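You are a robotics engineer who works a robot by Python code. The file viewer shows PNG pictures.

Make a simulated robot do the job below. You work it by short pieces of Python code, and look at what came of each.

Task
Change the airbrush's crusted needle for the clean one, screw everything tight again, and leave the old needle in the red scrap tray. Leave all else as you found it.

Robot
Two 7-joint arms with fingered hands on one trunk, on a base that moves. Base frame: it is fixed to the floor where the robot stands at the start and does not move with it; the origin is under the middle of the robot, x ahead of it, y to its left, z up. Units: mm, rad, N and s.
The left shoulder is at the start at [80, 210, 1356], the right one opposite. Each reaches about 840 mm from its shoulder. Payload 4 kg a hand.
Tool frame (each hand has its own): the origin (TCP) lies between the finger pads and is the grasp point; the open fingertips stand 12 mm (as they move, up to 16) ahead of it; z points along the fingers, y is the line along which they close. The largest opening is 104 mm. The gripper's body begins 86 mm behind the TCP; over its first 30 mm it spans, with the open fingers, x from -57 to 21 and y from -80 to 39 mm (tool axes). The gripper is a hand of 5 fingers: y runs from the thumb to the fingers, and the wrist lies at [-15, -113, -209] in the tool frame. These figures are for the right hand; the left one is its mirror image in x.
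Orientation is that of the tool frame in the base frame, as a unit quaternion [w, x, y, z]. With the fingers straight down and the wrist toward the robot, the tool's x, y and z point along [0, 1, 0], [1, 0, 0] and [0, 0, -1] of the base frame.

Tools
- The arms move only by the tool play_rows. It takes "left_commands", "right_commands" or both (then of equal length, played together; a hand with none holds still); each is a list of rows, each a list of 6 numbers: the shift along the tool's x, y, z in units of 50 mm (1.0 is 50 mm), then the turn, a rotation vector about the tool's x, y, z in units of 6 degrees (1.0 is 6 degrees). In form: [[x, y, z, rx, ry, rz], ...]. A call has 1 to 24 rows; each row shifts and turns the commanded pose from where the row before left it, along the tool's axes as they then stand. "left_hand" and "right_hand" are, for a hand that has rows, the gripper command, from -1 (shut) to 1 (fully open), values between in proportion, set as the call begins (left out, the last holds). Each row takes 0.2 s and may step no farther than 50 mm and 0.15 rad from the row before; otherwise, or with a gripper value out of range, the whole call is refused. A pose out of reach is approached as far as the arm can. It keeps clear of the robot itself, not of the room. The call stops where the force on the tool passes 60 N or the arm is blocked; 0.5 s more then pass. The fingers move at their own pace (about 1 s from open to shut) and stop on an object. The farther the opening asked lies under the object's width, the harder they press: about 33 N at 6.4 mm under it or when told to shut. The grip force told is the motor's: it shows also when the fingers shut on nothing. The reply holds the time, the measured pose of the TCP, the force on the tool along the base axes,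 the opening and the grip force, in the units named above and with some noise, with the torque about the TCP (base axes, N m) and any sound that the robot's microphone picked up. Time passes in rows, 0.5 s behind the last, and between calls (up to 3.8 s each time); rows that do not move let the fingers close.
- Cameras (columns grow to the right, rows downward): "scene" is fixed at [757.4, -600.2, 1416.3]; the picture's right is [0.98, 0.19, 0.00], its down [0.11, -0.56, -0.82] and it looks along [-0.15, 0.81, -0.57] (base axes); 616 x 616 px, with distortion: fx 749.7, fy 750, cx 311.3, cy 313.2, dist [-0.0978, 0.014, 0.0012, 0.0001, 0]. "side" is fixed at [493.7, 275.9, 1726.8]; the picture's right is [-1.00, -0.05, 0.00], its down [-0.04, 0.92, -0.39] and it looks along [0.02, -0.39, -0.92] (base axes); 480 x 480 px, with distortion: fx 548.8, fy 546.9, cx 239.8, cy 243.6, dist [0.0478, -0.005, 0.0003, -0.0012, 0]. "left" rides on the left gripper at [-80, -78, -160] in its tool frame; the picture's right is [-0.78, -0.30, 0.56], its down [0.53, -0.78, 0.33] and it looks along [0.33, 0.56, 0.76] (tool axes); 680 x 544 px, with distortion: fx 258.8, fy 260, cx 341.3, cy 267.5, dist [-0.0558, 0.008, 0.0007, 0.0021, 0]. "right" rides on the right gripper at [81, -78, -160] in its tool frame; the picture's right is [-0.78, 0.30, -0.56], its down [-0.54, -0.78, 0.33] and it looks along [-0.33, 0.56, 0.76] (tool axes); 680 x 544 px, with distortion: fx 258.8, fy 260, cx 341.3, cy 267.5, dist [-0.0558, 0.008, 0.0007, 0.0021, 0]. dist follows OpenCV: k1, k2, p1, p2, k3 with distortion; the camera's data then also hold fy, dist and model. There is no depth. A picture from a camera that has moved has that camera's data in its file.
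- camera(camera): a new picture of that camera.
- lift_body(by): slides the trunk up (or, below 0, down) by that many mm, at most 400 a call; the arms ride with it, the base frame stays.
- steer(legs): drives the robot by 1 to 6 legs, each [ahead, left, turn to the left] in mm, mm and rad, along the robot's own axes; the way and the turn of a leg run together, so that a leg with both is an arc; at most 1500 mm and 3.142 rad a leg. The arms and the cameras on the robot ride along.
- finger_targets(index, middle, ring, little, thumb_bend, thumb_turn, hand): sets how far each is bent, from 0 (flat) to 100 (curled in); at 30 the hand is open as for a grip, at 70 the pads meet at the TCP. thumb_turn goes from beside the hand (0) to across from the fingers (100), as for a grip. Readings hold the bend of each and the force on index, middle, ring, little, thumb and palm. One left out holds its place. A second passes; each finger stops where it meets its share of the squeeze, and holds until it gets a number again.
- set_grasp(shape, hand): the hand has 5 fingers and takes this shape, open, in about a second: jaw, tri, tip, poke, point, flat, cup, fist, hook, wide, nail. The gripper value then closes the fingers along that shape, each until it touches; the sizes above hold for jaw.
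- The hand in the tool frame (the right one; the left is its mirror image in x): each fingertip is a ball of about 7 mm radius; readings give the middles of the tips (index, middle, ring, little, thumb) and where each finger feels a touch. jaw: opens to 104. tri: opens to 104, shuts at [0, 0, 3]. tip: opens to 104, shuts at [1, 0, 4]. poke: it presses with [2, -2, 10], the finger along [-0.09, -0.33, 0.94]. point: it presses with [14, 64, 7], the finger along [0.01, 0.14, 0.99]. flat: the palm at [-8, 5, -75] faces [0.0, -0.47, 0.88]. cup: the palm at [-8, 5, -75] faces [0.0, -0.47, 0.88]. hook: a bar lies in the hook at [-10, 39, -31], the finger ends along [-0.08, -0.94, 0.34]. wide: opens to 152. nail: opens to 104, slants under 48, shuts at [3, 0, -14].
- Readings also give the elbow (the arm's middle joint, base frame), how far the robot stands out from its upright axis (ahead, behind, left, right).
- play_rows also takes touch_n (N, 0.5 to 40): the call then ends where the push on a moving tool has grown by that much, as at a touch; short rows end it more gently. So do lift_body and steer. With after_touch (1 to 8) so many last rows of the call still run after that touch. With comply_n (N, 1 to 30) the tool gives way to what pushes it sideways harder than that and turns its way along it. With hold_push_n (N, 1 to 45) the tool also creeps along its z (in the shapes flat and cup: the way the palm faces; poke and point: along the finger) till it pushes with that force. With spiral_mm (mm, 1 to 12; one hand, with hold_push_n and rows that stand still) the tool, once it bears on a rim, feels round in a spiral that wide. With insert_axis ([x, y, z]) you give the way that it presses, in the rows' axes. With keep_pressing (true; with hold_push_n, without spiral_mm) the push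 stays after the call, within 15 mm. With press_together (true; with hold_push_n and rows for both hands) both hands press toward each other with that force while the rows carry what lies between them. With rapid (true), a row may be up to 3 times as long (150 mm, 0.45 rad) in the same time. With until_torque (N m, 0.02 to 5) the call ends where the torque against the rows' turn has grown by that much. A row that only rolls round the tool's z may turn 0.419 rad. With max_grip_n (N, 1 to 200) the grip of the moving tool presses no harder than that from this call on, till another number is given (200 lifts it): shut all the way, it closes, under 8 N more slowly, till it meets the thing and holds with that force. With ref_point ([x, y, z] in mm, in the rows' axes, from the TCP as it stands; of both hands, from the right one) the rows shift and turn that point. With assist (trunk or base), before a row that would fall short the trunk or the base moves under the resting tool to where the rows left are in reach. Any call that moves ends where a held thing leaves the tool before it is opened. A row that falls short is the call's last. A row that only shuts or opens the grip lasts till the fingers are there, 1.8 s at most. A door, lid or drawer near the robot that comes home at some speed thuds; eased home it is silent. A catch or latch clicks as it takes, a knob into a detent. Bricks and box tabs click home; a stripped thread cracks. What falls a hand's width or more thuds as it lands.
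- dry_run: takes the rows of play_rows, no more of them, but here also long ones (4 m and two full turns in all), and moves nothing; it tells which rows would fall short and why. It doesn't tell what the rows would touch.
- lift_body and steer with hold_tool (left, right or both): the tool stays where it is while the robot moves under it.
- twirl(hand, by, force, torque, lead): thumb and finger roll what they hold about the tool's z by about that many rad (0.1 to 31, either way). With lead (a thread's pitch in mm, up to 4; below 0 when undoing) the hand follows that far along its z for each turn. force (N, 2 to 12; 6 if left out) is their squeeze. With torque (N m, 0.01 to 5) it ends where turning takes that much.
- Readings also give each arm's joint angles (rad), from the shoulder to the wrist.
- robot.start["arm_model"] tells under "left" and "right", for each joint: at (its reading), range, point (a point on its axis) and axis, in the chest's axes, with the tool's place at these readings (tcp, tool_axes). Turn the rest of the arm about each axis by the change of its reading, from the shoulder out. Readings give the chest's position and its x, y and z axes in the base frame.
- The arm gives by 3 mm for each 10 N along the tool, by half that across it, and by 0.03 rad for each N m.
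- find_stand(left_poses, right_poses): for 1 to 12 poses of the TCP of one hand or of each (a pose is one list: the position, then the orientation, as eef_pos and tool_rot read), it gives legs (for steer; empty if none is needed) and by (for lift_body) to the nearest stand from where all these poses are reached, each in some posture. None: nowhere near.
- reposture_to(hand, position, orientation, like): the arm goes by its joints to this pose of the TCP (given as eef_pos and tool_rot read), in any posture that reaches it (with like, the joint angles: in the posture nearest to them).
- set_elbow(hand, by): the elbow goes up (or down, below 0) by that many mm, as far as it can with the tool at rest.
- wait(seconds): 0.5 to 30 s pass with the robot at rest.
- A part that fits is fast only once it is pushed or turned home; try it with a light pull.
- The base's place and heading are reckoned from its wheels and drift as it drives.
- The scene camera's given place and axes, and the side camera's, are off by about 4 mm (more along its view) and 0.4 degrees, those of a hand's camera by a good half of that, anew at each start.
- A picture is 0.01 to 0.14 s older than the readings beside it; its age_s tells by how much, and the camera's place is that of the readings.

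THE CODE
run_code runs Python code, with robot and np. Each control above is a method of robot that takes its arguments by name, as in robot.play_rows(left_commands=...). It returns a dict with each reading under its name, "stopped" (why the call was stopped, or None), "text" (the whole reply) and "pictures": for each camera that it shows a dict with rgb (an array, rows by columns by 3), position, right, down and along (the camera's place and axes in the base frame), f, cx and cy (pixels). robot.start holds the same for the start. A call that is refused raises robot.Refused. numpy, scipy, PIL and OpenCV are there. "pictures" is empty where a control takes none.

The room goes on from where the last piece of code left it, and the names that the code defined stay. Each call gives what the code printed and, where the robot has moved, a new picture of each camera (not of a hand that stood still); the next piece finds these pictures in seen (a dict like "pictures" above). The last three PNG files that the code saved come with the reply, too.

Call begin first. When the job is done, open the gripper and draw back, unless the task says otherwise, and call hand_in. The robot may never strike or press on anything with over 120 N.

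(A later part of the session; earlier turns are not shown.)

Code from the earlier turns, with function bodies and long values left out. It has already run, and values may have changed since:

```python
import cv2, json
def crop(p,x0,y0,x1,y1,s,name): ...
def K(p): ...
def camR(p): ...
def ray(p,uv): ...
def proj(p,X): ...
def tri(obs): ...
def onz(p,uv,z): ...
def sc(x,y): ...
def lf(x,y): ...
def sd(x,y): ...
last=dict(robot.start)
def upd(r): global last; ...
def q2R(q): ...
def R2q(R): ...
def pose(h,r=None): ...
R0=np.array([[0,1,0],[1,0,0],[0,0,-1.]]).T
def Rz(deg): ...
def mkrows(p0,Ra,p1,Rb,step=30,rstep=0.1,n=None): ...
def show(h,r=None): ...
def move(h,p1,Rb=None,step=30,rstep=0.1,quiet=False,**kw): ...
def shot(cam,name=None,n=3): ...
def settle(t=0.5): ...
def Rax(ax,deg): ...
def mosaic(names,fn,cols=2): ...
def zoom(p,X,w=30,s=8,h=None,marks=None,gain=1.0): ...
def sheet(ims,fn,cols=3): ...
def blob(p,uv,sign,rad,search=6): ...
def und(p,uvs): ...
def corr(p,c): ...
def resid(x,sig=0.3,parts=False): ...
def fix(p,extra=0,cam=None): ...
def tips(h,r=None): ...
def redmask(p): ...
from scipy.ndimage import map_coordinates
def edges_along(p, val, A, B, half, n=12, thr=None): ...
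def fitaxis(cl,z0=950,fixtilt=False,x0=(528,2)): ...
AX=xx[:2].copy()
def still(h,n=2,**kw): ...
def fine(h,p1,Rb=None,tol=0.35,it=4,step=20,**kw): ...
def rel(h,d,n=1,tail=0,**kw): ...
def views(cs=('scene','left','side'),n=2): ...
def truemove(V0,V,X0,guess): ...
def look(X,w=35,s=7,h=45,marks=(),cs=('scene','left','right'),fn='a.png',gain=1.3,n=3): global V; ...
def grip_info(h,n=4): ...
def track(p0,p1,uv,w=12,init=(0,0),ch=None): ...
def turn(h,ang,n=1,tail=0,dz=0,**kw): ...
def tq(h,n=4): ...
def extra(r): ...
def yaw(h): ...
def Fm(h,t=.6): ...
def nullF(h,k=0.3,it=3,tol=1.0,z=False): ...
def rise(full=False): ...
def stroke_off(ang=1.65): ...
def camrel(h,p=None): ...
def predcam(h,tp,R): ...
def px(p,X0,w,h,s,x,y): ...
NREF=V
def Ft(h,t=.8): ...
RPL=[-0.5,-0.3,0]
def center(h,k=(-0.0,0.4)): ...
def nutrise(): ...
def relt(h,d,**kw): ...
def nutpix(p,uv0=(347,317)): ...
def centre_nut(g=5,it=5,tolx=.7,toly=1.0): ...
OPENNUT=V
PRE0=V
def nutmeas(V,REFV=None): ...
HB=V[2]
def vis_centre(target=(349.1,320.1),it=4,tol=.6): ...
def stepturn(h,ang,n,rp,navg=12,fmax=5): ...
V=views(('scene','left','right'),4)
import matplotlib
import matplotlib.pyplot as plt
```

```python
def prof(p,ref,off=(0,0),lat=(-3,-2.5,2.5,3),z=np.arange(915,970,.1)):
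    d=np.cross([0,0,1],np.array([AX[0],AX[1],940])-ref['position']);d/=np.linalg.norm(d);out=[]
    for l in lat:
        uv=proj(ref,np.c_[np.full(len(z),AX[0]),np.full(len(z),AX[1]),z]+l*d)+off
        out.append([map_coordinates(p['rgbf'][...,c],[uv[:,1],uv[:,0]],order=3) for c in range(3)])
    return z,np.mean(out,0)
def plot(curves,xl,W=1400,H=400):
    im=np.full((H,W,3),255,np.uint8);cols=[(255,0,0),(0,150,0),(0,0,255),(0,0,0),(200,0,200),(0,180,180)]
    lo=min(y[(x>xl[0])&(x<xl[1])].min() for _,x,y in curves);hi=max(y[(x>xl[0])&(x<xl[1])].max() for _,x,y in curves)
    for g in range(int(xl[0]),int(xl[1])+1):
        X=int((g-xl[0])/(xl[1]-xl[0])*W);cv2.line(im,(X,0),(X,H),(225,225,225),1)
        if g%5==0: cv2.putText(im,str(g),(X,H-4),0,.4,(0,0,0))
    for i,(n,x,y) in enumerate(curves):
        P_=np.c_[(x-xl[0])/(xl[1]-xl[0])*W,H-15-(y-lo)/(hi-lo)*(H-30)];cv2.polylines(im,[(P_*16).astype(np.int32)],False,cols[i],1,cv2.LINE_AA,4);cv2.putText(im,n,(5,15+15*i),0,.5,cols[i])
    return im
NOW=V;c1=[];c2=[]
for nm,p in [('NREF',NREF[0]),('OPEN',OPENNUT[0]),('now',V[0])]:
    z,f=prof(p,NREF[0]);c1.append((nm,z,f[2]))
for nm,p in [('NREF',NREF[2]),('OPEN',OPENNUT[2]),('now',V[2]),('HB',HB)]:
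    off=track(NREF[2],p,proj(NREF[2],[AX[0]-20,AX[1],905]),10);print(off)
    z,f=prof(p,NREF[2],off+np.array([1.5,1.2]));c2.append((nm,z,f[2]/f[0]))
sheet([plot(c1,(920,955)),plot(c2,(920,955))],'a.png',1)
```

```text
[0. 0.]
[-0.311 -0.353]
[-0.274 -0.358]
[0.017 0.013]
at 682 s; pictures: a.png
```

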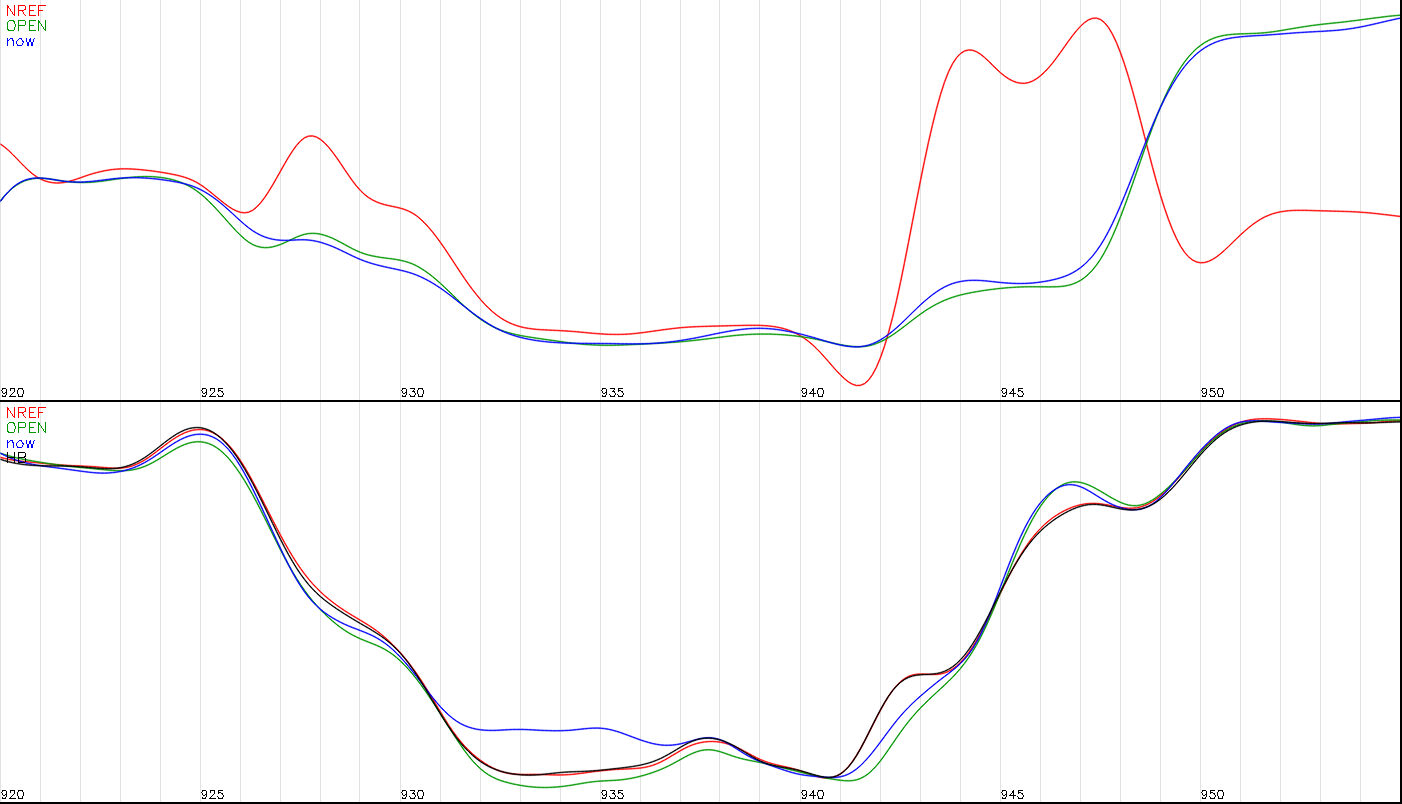

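```python
turn('left',0.8,6,tail=2,ref_point=RPL);show('left');vis_centre((349.6,320.3),tol=.7)
ok=centre_nut(g=5,tolx=.6,toly=1.2)
still('left',10,left_hand=-1,max_grip_n=9);settle(2);grip_info('left',1)
for ang in (-0.5,0.5,-0.5,0.5,-0.5):
    y0=yaw('left');r=turn('left',ang,6,ref_point=RPL,until_torque=0.028);t0=r['left_torque'][2];T,F_=tq('left',8);ff=last['left_finger forces']
    print(round(y0),'->',round(yaw('left')),t0,T[2],(pose('left')[1].T@F_).round(1),ff[0],ff[4],np.array(last['left_fingertips'])[[0,4],:2].tolist(),r['stopped'],extra(r))
    if np.linalg.norm(F_)>4 or ff[4]<2: break
```

```text
left t 684.0 pos [529.3   2.4 942.3] rot [ -0.25  -0.08 -54.62] F [0.6, -1.1, 0.1] open 18.3 grip 0.0 stopped None
 vis [350.02 322.07] [ 0.15 -1.41] [529.3   2.4 942.3]
 vis [348.35 320.28] [0.98 0.53] [529.1   3.2 941.7]
 vis [350.15 319.44] [-0.66  0.38] [530.    2.9 941.9]
 vis [348.34 320.08] [0.93 0.67] [528.2   3.7 940.7]
 pix [349.58 319.17] F [-0.12 -0.83 -0.19] ff 5.3 5.9 touch ([-0.5, 4.4, 3.2], [-1.2, -5.2, 3.5]) [529.3   4.1 941.1]
left pos [529.4   4.  941.2] F [-0.1   0.06  0.37] open 2.8 ff [9.5, 0.0, 0.0, 0.1, 9.6, 0.0] tips [[-0.7, 7.9, 4.1], [0.7, -11.2, 3.5]] touch [[-0.7, 3.8, 4.2], None, None, None, [-2.0, -5.5, 2.4]]
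-54 -> -26 -0.01 -0.014 [ 2.4 -0.8 -0. ] 8.9 9.5 [[-0.7, 7.9], [-1.2, -10.9]] None []
-26 -> -55 0.01 -0.026 [ 0.2 -1.5 -0.4] 8.0 9.7 [[-0.8, 8.2], [0.4, -10.3]] None []
-55 -> -26 -0.03 -0.022 [ 2.5 -1.6  0. ] 8.3 9.7 [[-0.8, 8.2], [-1.0, -10.9]] None []
-26 -> -55 0.04 0.038 [-3.8 -2.5 -0.1] 7.9 12.5 [[-0.5, 6.3], [-1.1, -9.6]] None []
at 717 s; pictures: scene, left, side
```

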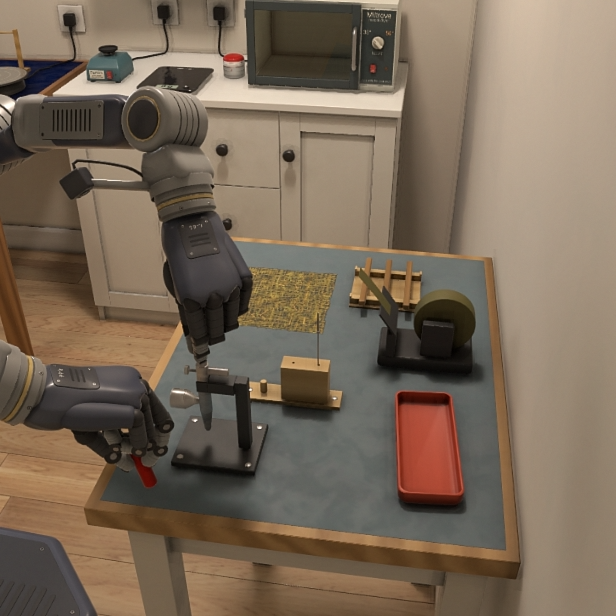

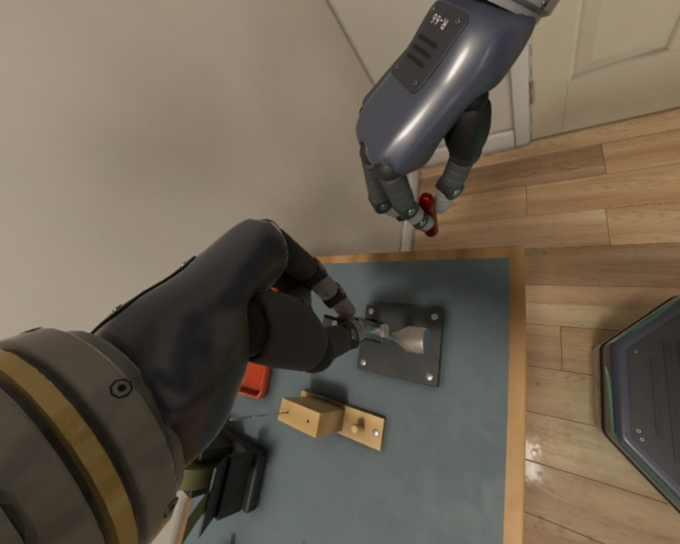

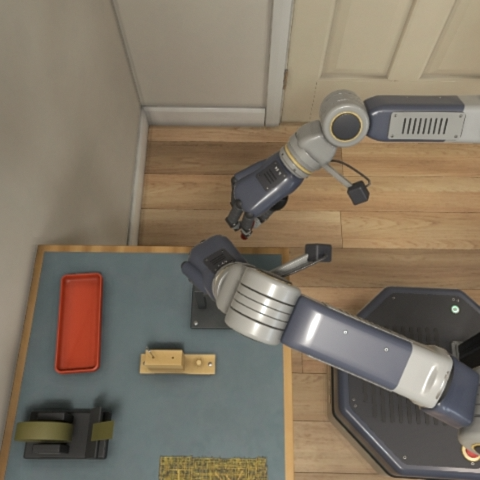

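```python
still('left',6,left_hand=-0.62,max_grip_n=200);show('left')
vis_centre((349.6,320.3),tol=.7)
rel('left',(0,0,18),n=3,tail=2);show('left')
for g in (-0.76,-0.88):
    still('left',8,left_hand=g,max_grip_n=3)
V=look([AX[0],AX[1],955],w=30,s=8,h=40,marks=[[AX[0],AX[1],z] for z in (944,965)],fn='a.png');
sheet([zoom(c,(352,320),22,12,18,gain=1.8) for c in (PRE0[1],V[1])],'b.png',2)
```

```text
left t 719.8 pos [528.3   1.8 941.7] rot [ -0.08   0.25 -54.72] F [0.1, -0.3, 1.2] open 20.6 grip 0.2 stopped None
 vis [346.92 322.02] [ 2.58 -0.1 ] [528.3   1.8 941.7]
 vis [351.67 317.95] [-2.26  0.79] [531.1   5.5 940.9]
 vis [350.81 320.19] [-0.98 -0.42] [530.8   3.  941.3]
 vis [349.86 319.76] [-0.35  0.27] [530.7   3.7 941.6]
left t 723.0 pos [530.2   3.8 959.5] rot [ -0.08   0.25 -54.62] F [1.3, -0.5, -0.6] open 20.6 grip 0.0 stopped None
at 728 s; pictures: scene, left, side, a.png, b.png
```

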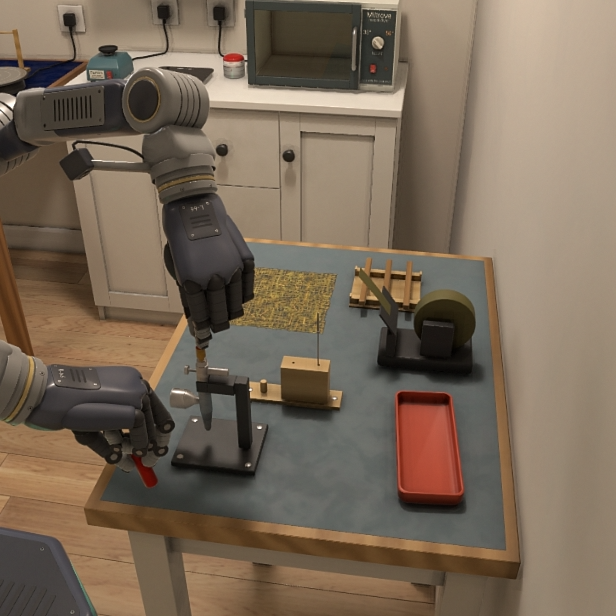

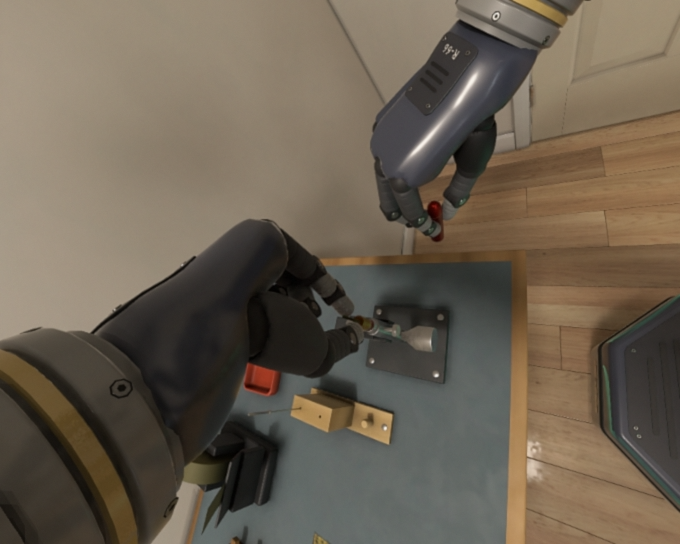

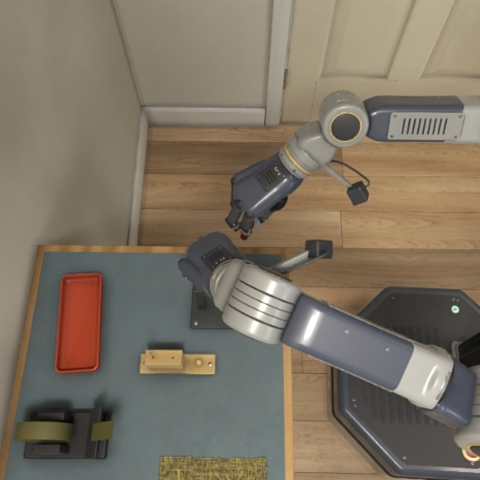

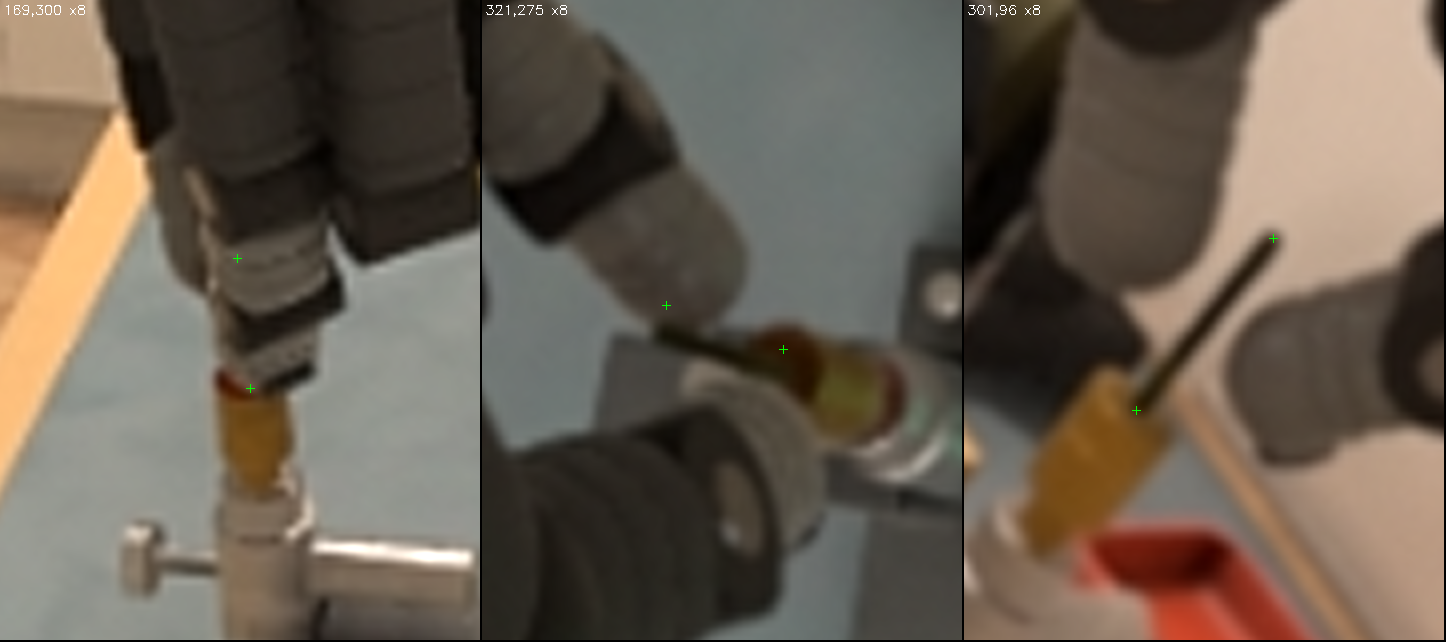

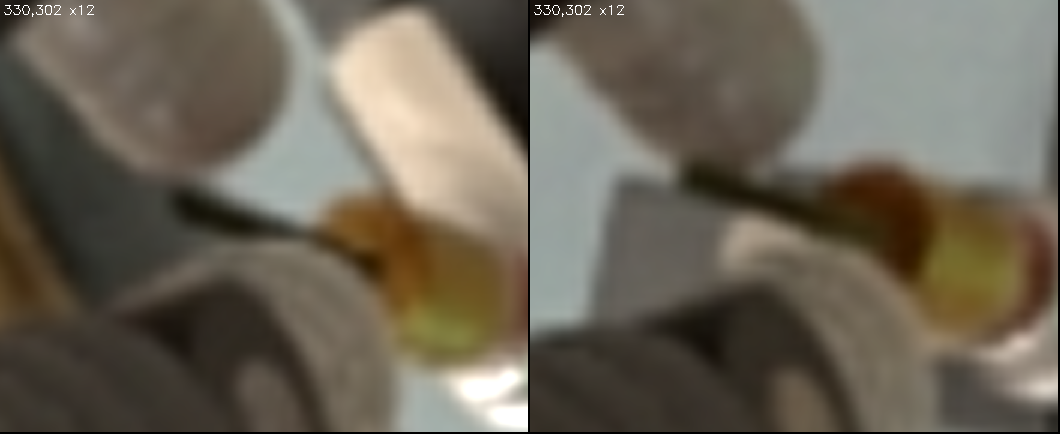

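```python
still('left',8,left_hand=-1,max_grip_n=3);grip_info('left',1);print(Ft('left'))
still('left',10,left_hand=-1,max_grip_n=7);settle(1.5);grip_info('left',1);f=Ft('left');print(f)
ims=[]
V=views(('left','right'),2);ims+=[zoom(c,[AX[0],AX[1],958],25,7,30,gain=1.5) for c in V]
if abs(f[0])<1.5 and last['left_finger forces'][0]>3:
  for i in range(4):
    r=rel('left',(0,0,2),n=2);grip_info('left',1);print(Ft('left'),extra(r))
    V=views(('left','right'),2);ims+=[zoom(c,[AX[0],AX[1],958],25,7,30,gain=1.5) for c in V]
    if np.linalg.norm(last['left_mean force'])>6.5: break
sheet(ims[0::2]+ims[1::2],'a.png',len(ims)//2)
```

```text
left pos [530.5   3.4 959.7] F [ 0.52 -0.75  0.76] open 0.0 ff [3.9, 0.0, 0.0, 0.1, 2.7, 0.1] tips [[-1.0, 5.9, 5.0], [0.6, -8.2, 2.7]] touch [[-1.7, 1.0, 4.9], None, None, None, [-0.9, -2.0, 3.5]]
[ 0.33   1.31  -0.915]
left pos [530.5   3.6 959.7] F [0.57 0.4  0.79] open 0.0 ff [6.9, 0.0, 0.0, 0.0, 6.5, 0.1] tips [[-2.3, 6.3, 5.1], [-0.3, -7.0, 2.4]] touch [[-1.6, 0.8, 5.2], None, None, None, [-1.3, -0.8, 3.1]]
[ 0.557  0.295 -1.183]
left pos [530.4   3.1 961.2] F [ 0.    0.87 -3.07] open 0.0 ff [6.3, 0.1, 0.1, 0.0, 6.6, 0.1] tips [[-1.6, 5.1, 5.3], [-1.2, -7.1, 3.3]] touch [[-2.0, 0.9, 3.9], None, None, None, [-1.7, -1.9, 3.6]]
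[ 0.384 -0.077  2.87 ] []
left pos [530.2   2.5 962. ] F [-0.03  0.78 -3.53] open 0.0 ff [5.9, 0.1, 0.0, 0.0, 6.7, 0.1] tips [[-2.0, 5.0, 4.1], [-1.4, -6.5, 2.9]] touch [[-2.0, 0.9, 4.4], None, None, None, [-0.9, -2.4, 3.4]]
[ 0.375 -0.767  3.935] []
left pos [528.   -0.  966.5] F [-3.66 -1.3  -0.42] open 0.0 ff [0.0, 0.0, 0.1, 0.0, 0.0, 0.0] tips [[-3.0, 3.0, 3.5], [-3.1, -5.1, 2.0]] touch None
[-3.983 -0.755  0.613] []
left pos [526.8   1.4 967.1] F [-3.49 -1.92 -1.55] open 0.0 ff [0.0, 0.0, 0.0, 0.0, 0.0, 0.0] tips [[-3.0, 3.0, 3.5], [-3.1, -5.1, 2.0]] touch None
[-4.155 -0.305  1.166] []
at 744 s; pictures: scene, left, side, a.png
```

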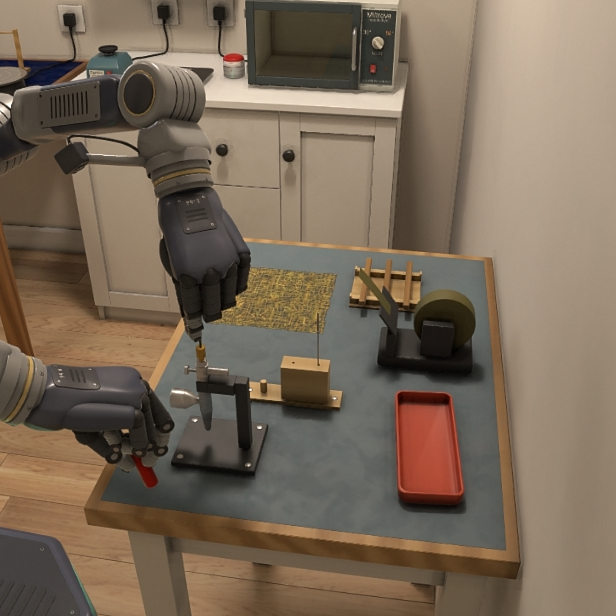

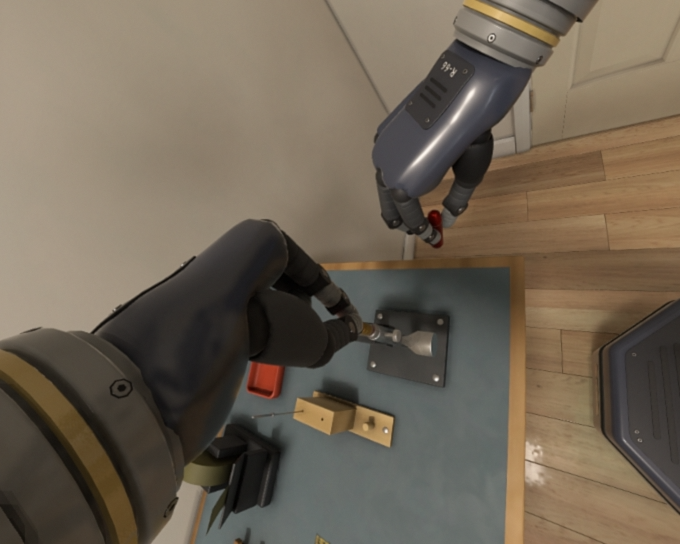

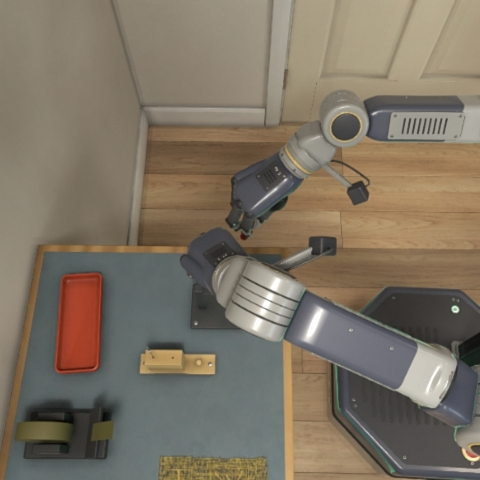

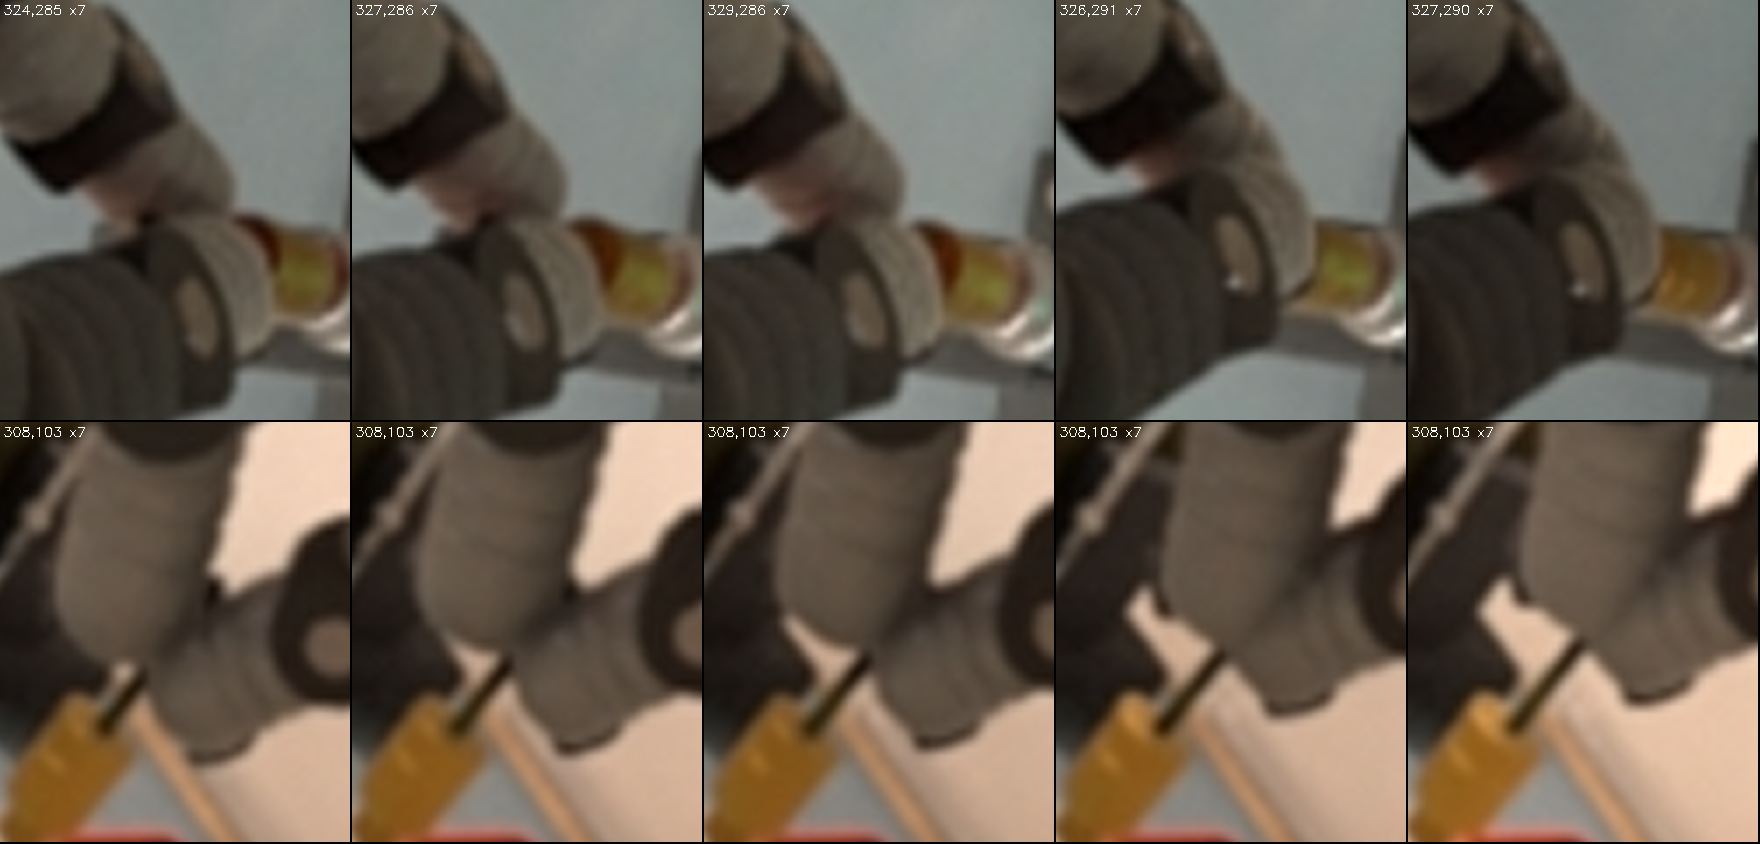

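```python
still('left',6,left_hand=-0.62,max_grip_n=200);show('left')
move('left',(529.8,3.3,941.6),Rz(-40)@R0,step=8,touch_n=3);settle();show('left')
vis_centre((349.6,320.3),tol=.8)
RPL=[-0.8,-0.5,0]
for g in (3.5,8):
    if g>4: still('left',4,left_hand=-0.62,max_grip_n=200);vis_centre((349.6,320.3),tol=.8)
    centre_nut(g=min(g,5),tolx=.6,toly=1.3)
    still('left',8,left_hand=-1,max_grip_n=g);settle(1.5)
    Ts={-1:[],1:[]};Ns=[]
    for c in range(5):
        for s in (-1,1):
            r=turn('left',0.5*s,4,ref_point=RPL);t=[r['left_torque'][2]]+[settle(.5)['left_torque'][2] for _ in range(3)]
            Ts[s].append(np.mean(t));ff=last['left_finger forces'];Ns.append((ff[0]+ff[4])/2)
            f=pose('left')[1].T@np.array(last['left_mean force'])
            if abs(f[0])>3.2 or ff[4]<1: break
        else: continue
        print('abort',f,ff);
        if s==-1: still('left',4,left_hand=-0.62,max_grip_n=200);turn('left',0.5,4,ref_point=RPL)
        break
    print('grip',g,'N',np.round(Ns,1),'ccw',np.round(Ts[-1],3),'cw',np.round(Ts[1],3),'half diff',(np.mean(Ts[1])-np.mean(Ts[-1]))/2)
still('left',4,left_hand=-0.62,max_grip_n=200);show('left')
```

```text
left t 747.0 pos [527.5  -0.4 967.8] rot [ -0.25  -0.42 -54.72] F [1.1, -0.1, 0.7] open 18.4 grip 0.1 stopped None
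left t 748.7 pos [532.6   5.2 942.4] rot [  0.08   0.08 -40.2 ] F [-0.4, 0.2, 0.9] open 18.4 grip 0.1 stopped None
left t 749.2 pos [532.5   5.2 942.5] rot [  0.     0.17 -40.2 ] F [-1.2, 0.5, 0.0] open 18.4 grip 0.0 stopped None
 vis [351.85 318.17] [-2.35  0.56] [532.5   5.2 942.5]
 vis [350.87 318.78] [-1.42  0.54] [531.7   3.6 942.3]
 vis [349.34 319.85] [0.08 0.42] [530.3   3.3 942.7]
 pix [349.36 319.87] F [ 0.6  -1.11  0.11] ff 3.5 4.3 touch ([-1.0, 4.1, 3.8], [-0.9, -6.2, 2.6]) [530.4   3.3 942.7]
 pix [349.43 320.45] F [ 0.55  0.56 -0.89] ff 3.4 3.1 touch ([-0.9, 3.9, 4.1], [-0.1, -5.8, 3.4]) [530.1   2.9 942.8]
grip 3.5 N [3.4 2.8 3.6 2.6 2.8 2.6 2.8 2.8 3.3 3.1] ccw [-0.025 -0.012 -0.01  -0.023 -0.015] cw [ 0.012  0.03  -0.002 -0.008  0.02 ] half diff 0.01375
 vis [349.17 319.58] [0.15 0.68] [530.1   3.9 941. ]
 pix [349.21 319.59] F [ 1.   -0.81 -0.19] ff 3.8 5.1 touch ([-2.2, 4.0, 4.6], [-1.4, -6.3, 3.9]) [530.7   4.3 940.8]
 pix [348.56 320.09] F [-0.62  1.04 -0.16] ff 3.7 2.8 touch ([-0.1, 4.4, 4.1], [0.5, -6.3, 2.2]) [529.8   1.9 941.8]
 pix [348.29 319.99] F [0.2  1.67 0.02] ff 4.2 2.8 touch ([-0.6, 4.2, 5.5], [0.1, -6.0, 3.2]) [529.9   2.4 942. ]
 pix [349.7  320.83] F [-0.51  0.49 -0.04] ff 3.3 3.0 touch ([0.0, 2.4, 4.0], [0.2, -6.7, 2.8]) [531.1   0.8 941.5]
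grip 8 N [3.8 5.2 3.8 4.  3.7 3.8 5.2 3.5 7.3 7.4] ccw [-0.028 -0.002 -0.012  0.002 -0.01 ] cw [0.03  0.002 0.002 0.015 0.   ] half diff 0.009999999999999998
left t 845.9 pos [531.8   2.3 941.7] rot [  0.17   0.33 -39.95] F [0.4, -0.1, -0.5] open 19.8 grip 0.0 stopped None
at 846 s; pictures: scene, left, side
```

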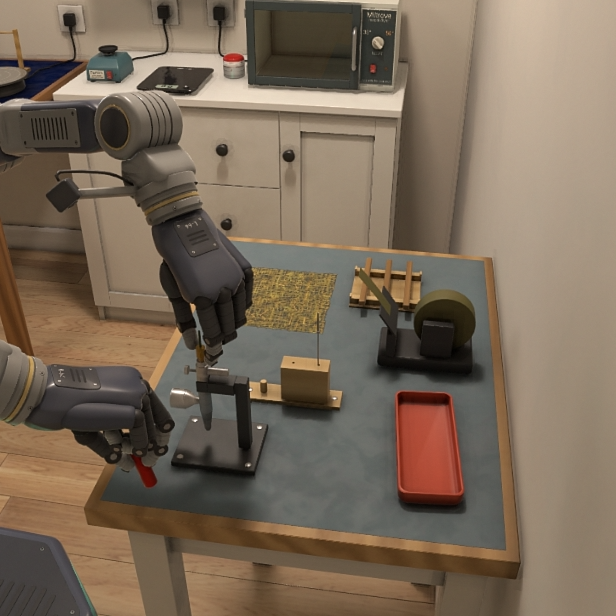

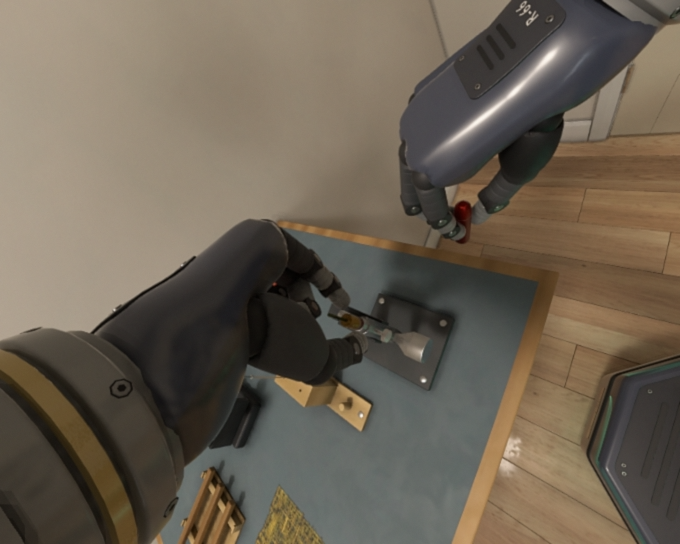

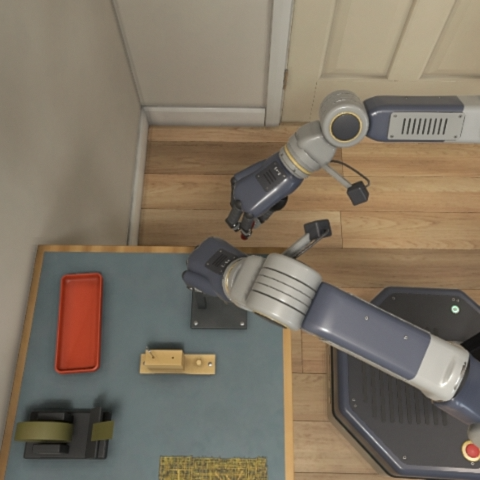

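```python
vis_centre((349.3,320.2),tol=.7)
centre_nut(g=5,tolx=.6,toly=1.3)
still('left',3,left_hand=-0.72,max_grip_n=200)
r=upd(robot.twirl(hand='left',by=-2.5,force=8,torque=0.025));print('\n'.join(l for l in r['text'].split('\n') if not l.startswith('right')))
V=look([AX[0],AX[1],945],w=30,s=8,h=40,marks=[[AX[0],AX[1],z] for z in (944,965)],fn='a.png');
```

```text
vis [349.83 320.93] [-0.22 -0.73] [531.8   2.3 941.7]
 vis [349.24 320.26] [ 0.07 -0.02] [531.1   1.9 941.3]
 pix [349.2  320.27] F [-0.28 -1.17  0.14] ff 5.5 6.4 touch ([-0.5, 4.0, 3.9], [0.3, -5.8, 3.0]) [530.9   2.  941.3]
time: 859.4
left_eef_pos: [531.2, 1.8, 941.4]
left_tool_rot: [-0.003, 0.906, 0.423, -0.001]
left_contact_force: [0.2, 0.5, -0.2]
left_mean force: [-0.88, 0.6, 0.26]
left_torque: [0.0, -0.01, 0.01]
left_opening: 11.0
left_grasp_force: 0.1
left_shape: tip
left_bend: [64.0, 95.0, 97.0, 98.0, 65.0, 100.0]
left_finger forces: [0.1, 0.0, 0.0, 0.0, 0.1, 0.1]
left_fingertips: [[-0.1, 12.7, 3.9], [7.5, -3.0, -50.9], [24.3, -7.3, -58.6], [36.1, -7.6, -64.6], [-0.5, -15.9, 3.7]]
left_joint angles: [-0.195, 0.415, -0.178, 1.36, 0.281, -1.159, -0.349]
left_elbow: [182.8, 194.1, 1070.8]
trunk travel left (down, up): [-731.0, 109.0]
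robot x, y, heading: [0.2, -0.9, 0.002]
stands out: [588.0, 270.0, 285.0, 288.0]
chest position: [2.2, -0.4, 1355.5]
chest axes: [[1.0, 0.0, -0.0022], [0.0, 1.0, 0.0003], [0.0022, -0.0003, 1.0]]
fingers rolled: -1.518
strokes: 2
stopped: the twist at the wrist rose to the torque asked for
at 859 s; pictures: scene, left, side, a.png
```

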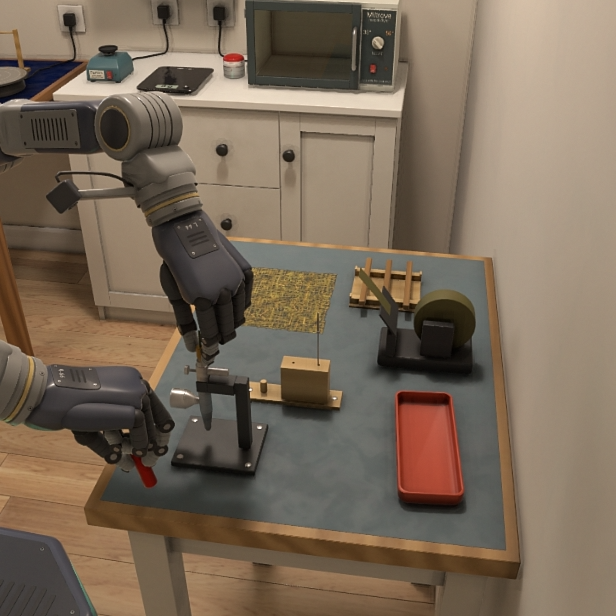

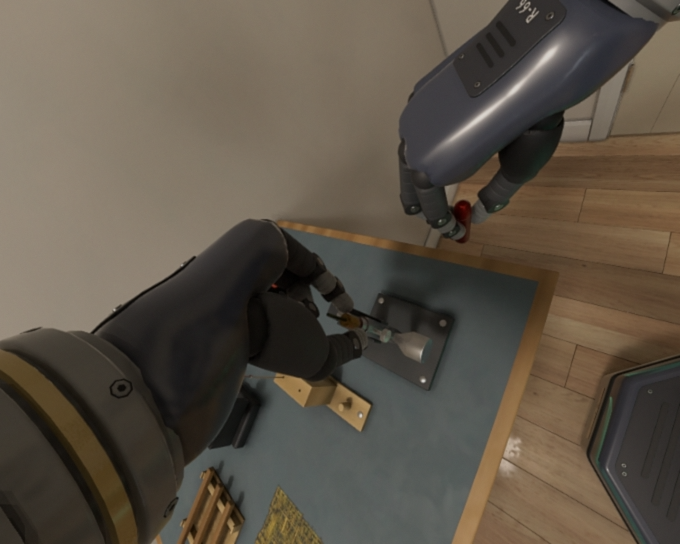

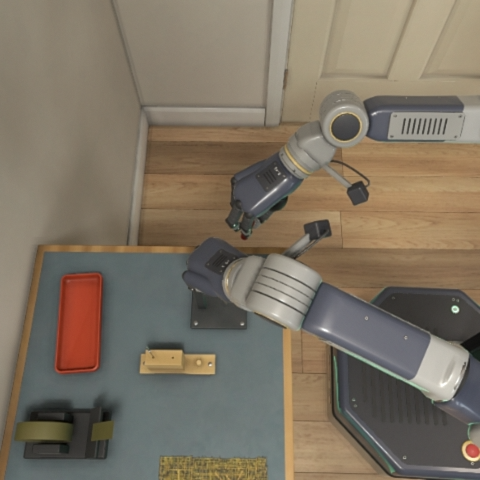

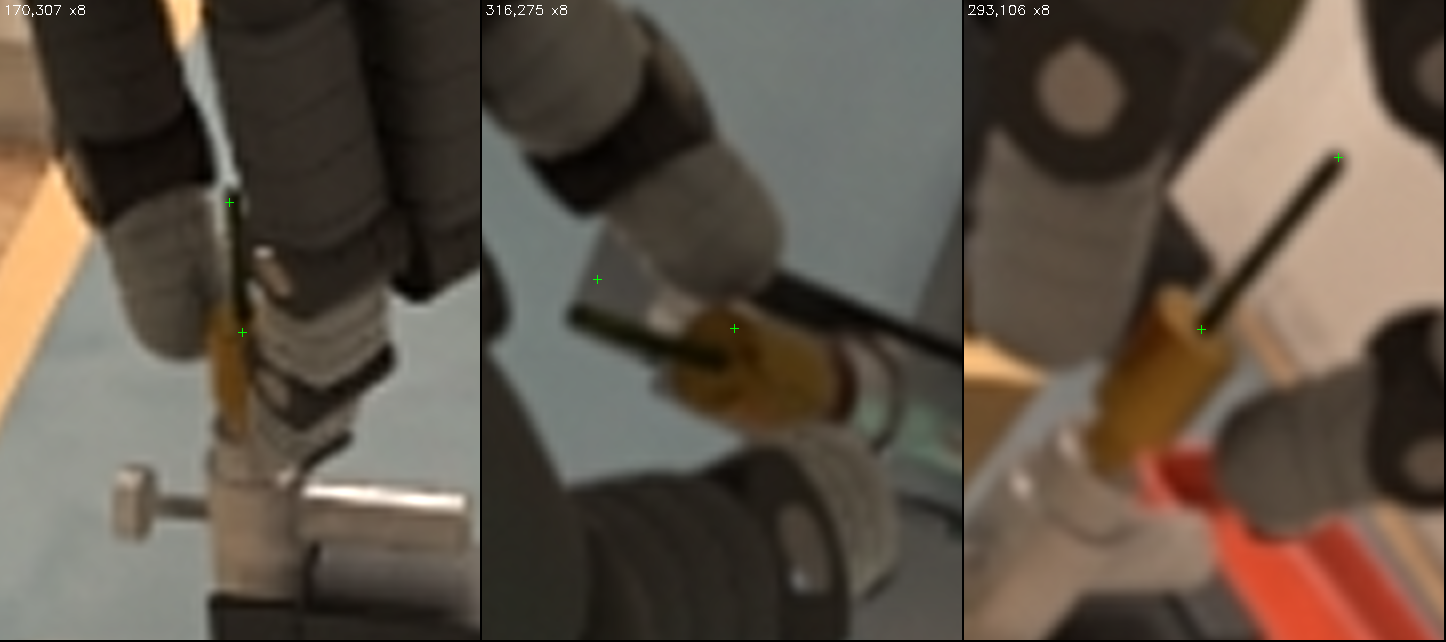

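```python
def tw(h,**kw):
    r=upd(robot.twirl(hand=h,**kw));print(kw,'t',r['time'],pose(h)[0],'yaw',round(yaw(h),1),'open',r[h+'_opening'],'ff',r[h+'_finger forces'],extra(r));return r
for i in range(2):
    r=tw('left',by=-2.5,force=12,torque=0.04)
    print(nutpix(shot('left',n=2)))
V=look([AX[0],AX[1],945],w=30,s=8,h=40,marks=[[AX[0],AX[1],z] for z in (944,965)],fn='a.png');
```

```text
{'by': -2.5, 'force': 12, 'torque': 0.04} t 866.6 [531.2   1.7 941.2] yaw -39.9 open 11.6 ff [0.1, 0.1, 0.1, 0.0, 0.0, 0.0] ['fingers rolled: -2.705', 'strokes: 2']
[348.619 321.144]
{'by': -2.5, 'force': 12, 'torque': 0.04} t 874.0 [531.5   2.1 941.4] yaw -39.9 open 14.5 ff [0.1, 0.0, 0.0, 0.0, 0.0, 0.1] ['fingers rolled: -2.688', 'strokes: 2']
[349.829 319.93 ]
at 874 s; pictures: scene, left, side, a.png
```

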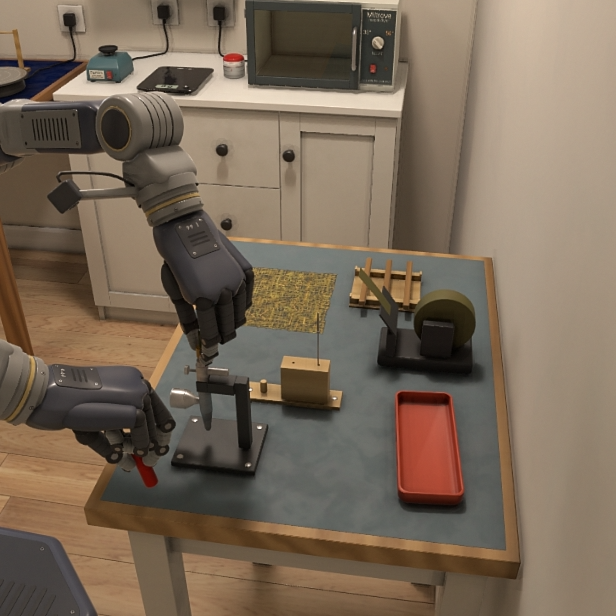

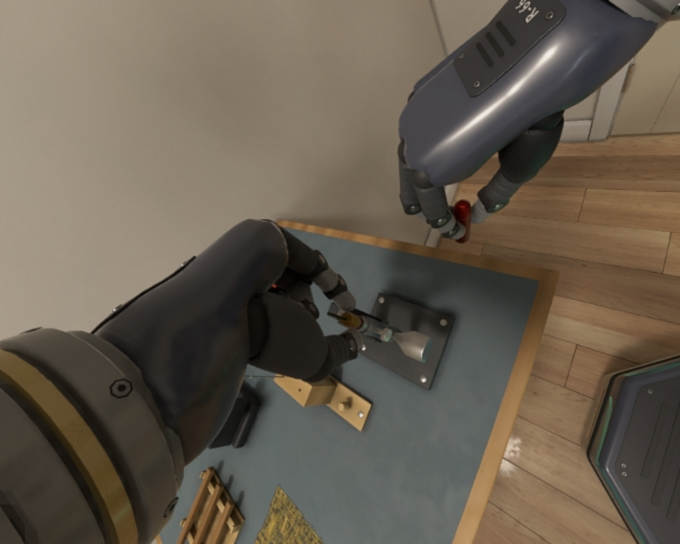

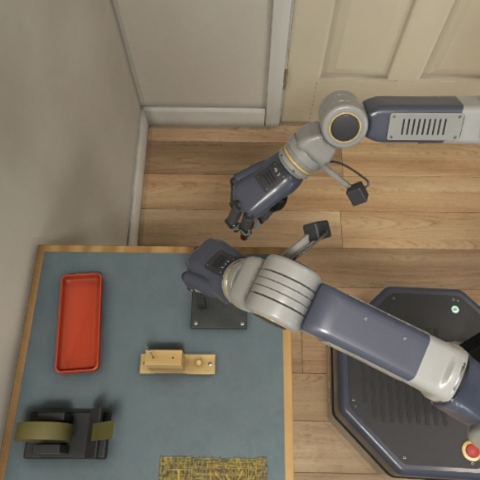

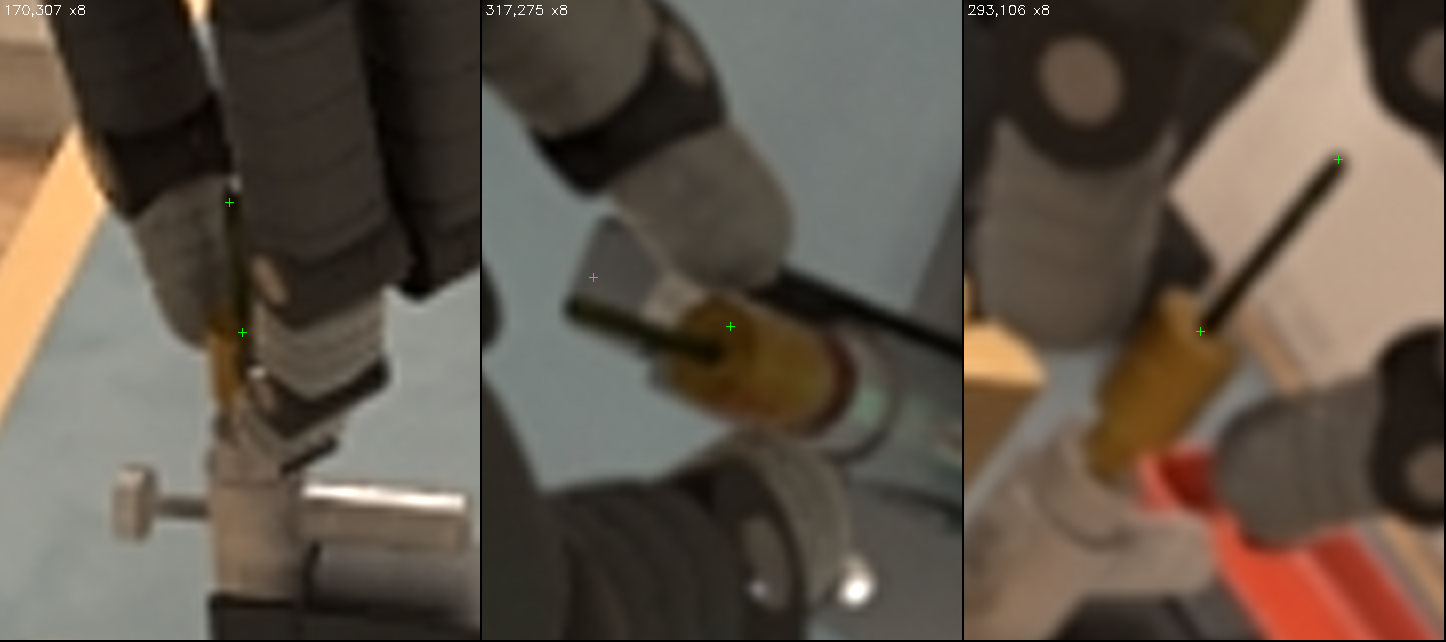

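```python
still('left',4,left_hand=-0.62,max_grip_n=200)
rel('left',(0,0,-2.5),tail=1);vis_centre((349.3-1.8,320.2-.6),tol=.7)
centre_nut(g=4,tolx=.6,toly=1.3)
for i in range(6):
    rel('left',(0,0,1.3));f=Ft('left',1.0);ff=last['left_finger forces'];print(pose('left')[0],f.round(2),ff[0],ff[4],last.get('left_touch'))
    if abs(f[0])>3: break
still('left',4,left_hand=-0.62,max_grip_n=200);show('left')
```

```text
vis [346.48 319.4 ] [0.75 0.56] [528.7   1.5 938.6]
 vis [346.3  319.93] [1.03 0.26] [528.8   1.4 938.8]
 vis [348.39 320.7 ] [-0.4  -1.13] [530.4   1.7 939.6]
 vis [346.64 319.72] [0.71 0.27] [529.9   1.9 938.8]
 pix [348.1  319.99] F [-0.1   0.32 -0.04] ff 3.2 3.4 touch ([-0.6, 2.3, 3.8], [-1.4, -5.4, 3.7]) [532.1   3.9 939.6]
[532.2   3.9 939.4] [ 0.08 -0.19 -0.05] 3.3 3.2 [[-1.2, 2.6, 4.6], None, None, None, [-1.5, -6.2, 2.0]]
[531.1   2.8 941.2] [ 0.36 -0.53  1.56] 2.8 3.3 [[-1.3, 2.7, 3.8], None, None, None, [-0.8, -5.9, 2.6]]
[531.7   2.5 941.2] [0.1  0.78 1.96] 3.2 2.6 [[-1.2, 3.2, 4.5], None, None, None, [-1.3, -5.2, 3.0]]
[532.    4.1 942. ] [-0.43 -0.49  2.35] 2.8 3.1 [[-1.7, 3.0, 4.2], None, None, None, [-2.2, -5.8, 3.0]]
[531.4   3.4 944.9] [ 0.09 -0.54  2.62] 2.6 3.4 [[-1.2, 3.4, 3.7], None, None, None, [-1.7, -7.2, 2.9]]
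[532.1   2.8 945.8] [ 0.07 -1.11  2.3 ] 2.4 3.5 [[-0.8, 2.4, 4.0], None, None, None, [-1.1, -7.5, 2.9]]
left t 892.6 pos [531.7   4.1 946.9] rot [  0.08   0.08 -39.95] F [0.0, 0.6, -0.1] open 19.8 grip 0.0 stopped None
at 893 s; pictures: scene, left, side
```

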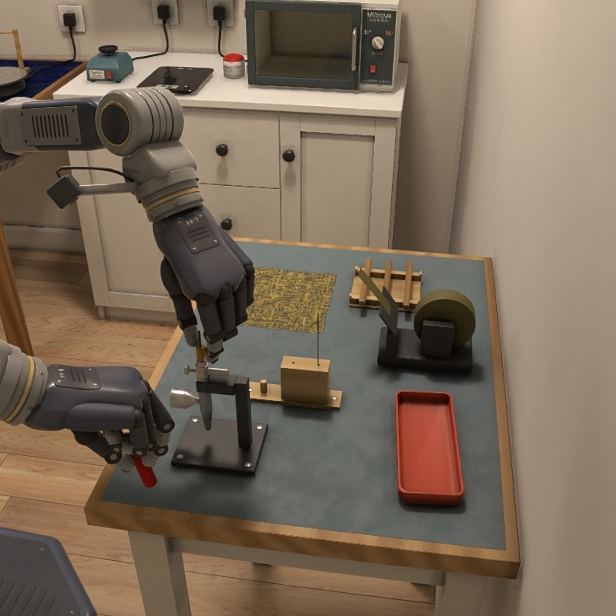

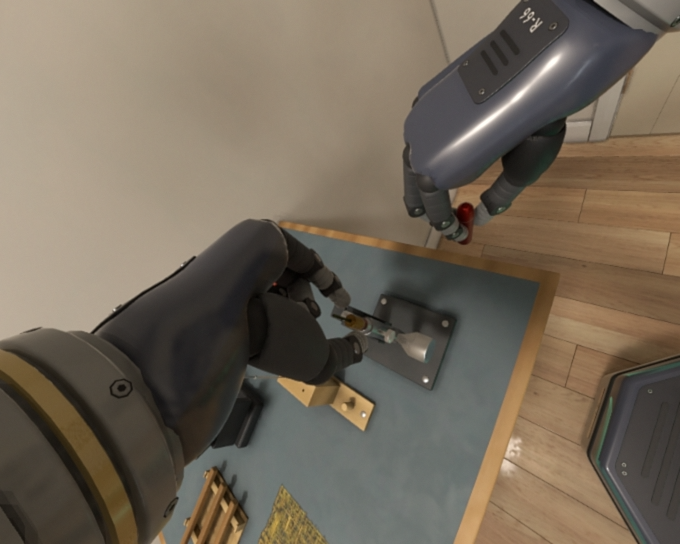

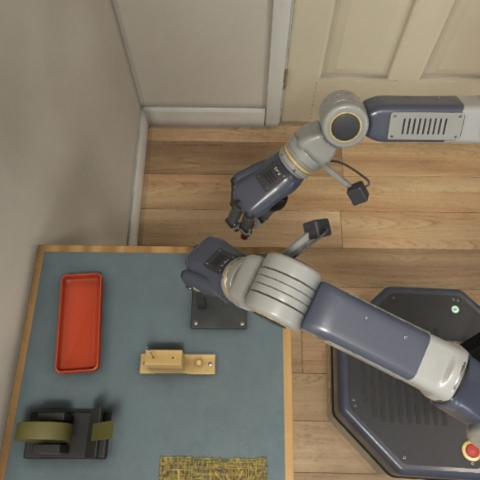

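```python
move('left',(530,3,941.3),Rz(-78)@R0,step=8,rstep=.12);settle()
vis_centre((349.3,320.2),tol=.7)
centre_nut(g=5,tolx=.45,toly=1.2,it=7)
still('left',3,left_hand=-0.72,max_grip_n=200)
r=tw('left',by=-1.0,force=12,torque=0.09);grip_info('left',1)
V=look([AX[0],AX[1],945],w=30,s=8,h=40,marks=[[AX[0],AX[1],z] for z in (944,965)],fn='a.png');
```

```text
left t 894.2 pos [530.9   3.9 941.4] rot [  0.09   0.26 -78.18] F [-0.4, 0.7, -0.1] open 19.8 grip 0.0 stopped None
 vis [349.63 320.06] [-0.3  -0.04] [530.7   3.8 941.6]
 pix [349.71 320.07] F [-0.14  0.33 -0.11] ff 5.6 5.2 touch ([-0.1, 3.6, 4.9], [-0.8, -6.8, 3.1]) [530.6   3.8 941.8]
{'by': -1.0, 'force': 12, 'torque': 0.09} t 905.2 [529.7   3.1 940.6] yaw -78.0 open 12.7 ff [0.1, 0.0, 0.0, 0.0, 0.0, 0.0] ['fingers rolled: -2.426', 'strokes: 1']
left pos [529.8   3.1 940.2] F [ 0.08  0.03 -0.06] open 11.8 ff [0.0, 0.0, 0.0, 0.1, 0.0, 0.0] tips [[-1.0, 13.7, 4.3], [0.4, -13.9, 2.8]] touch None
at 906 s; pictures: scene, left, side, a.png
```

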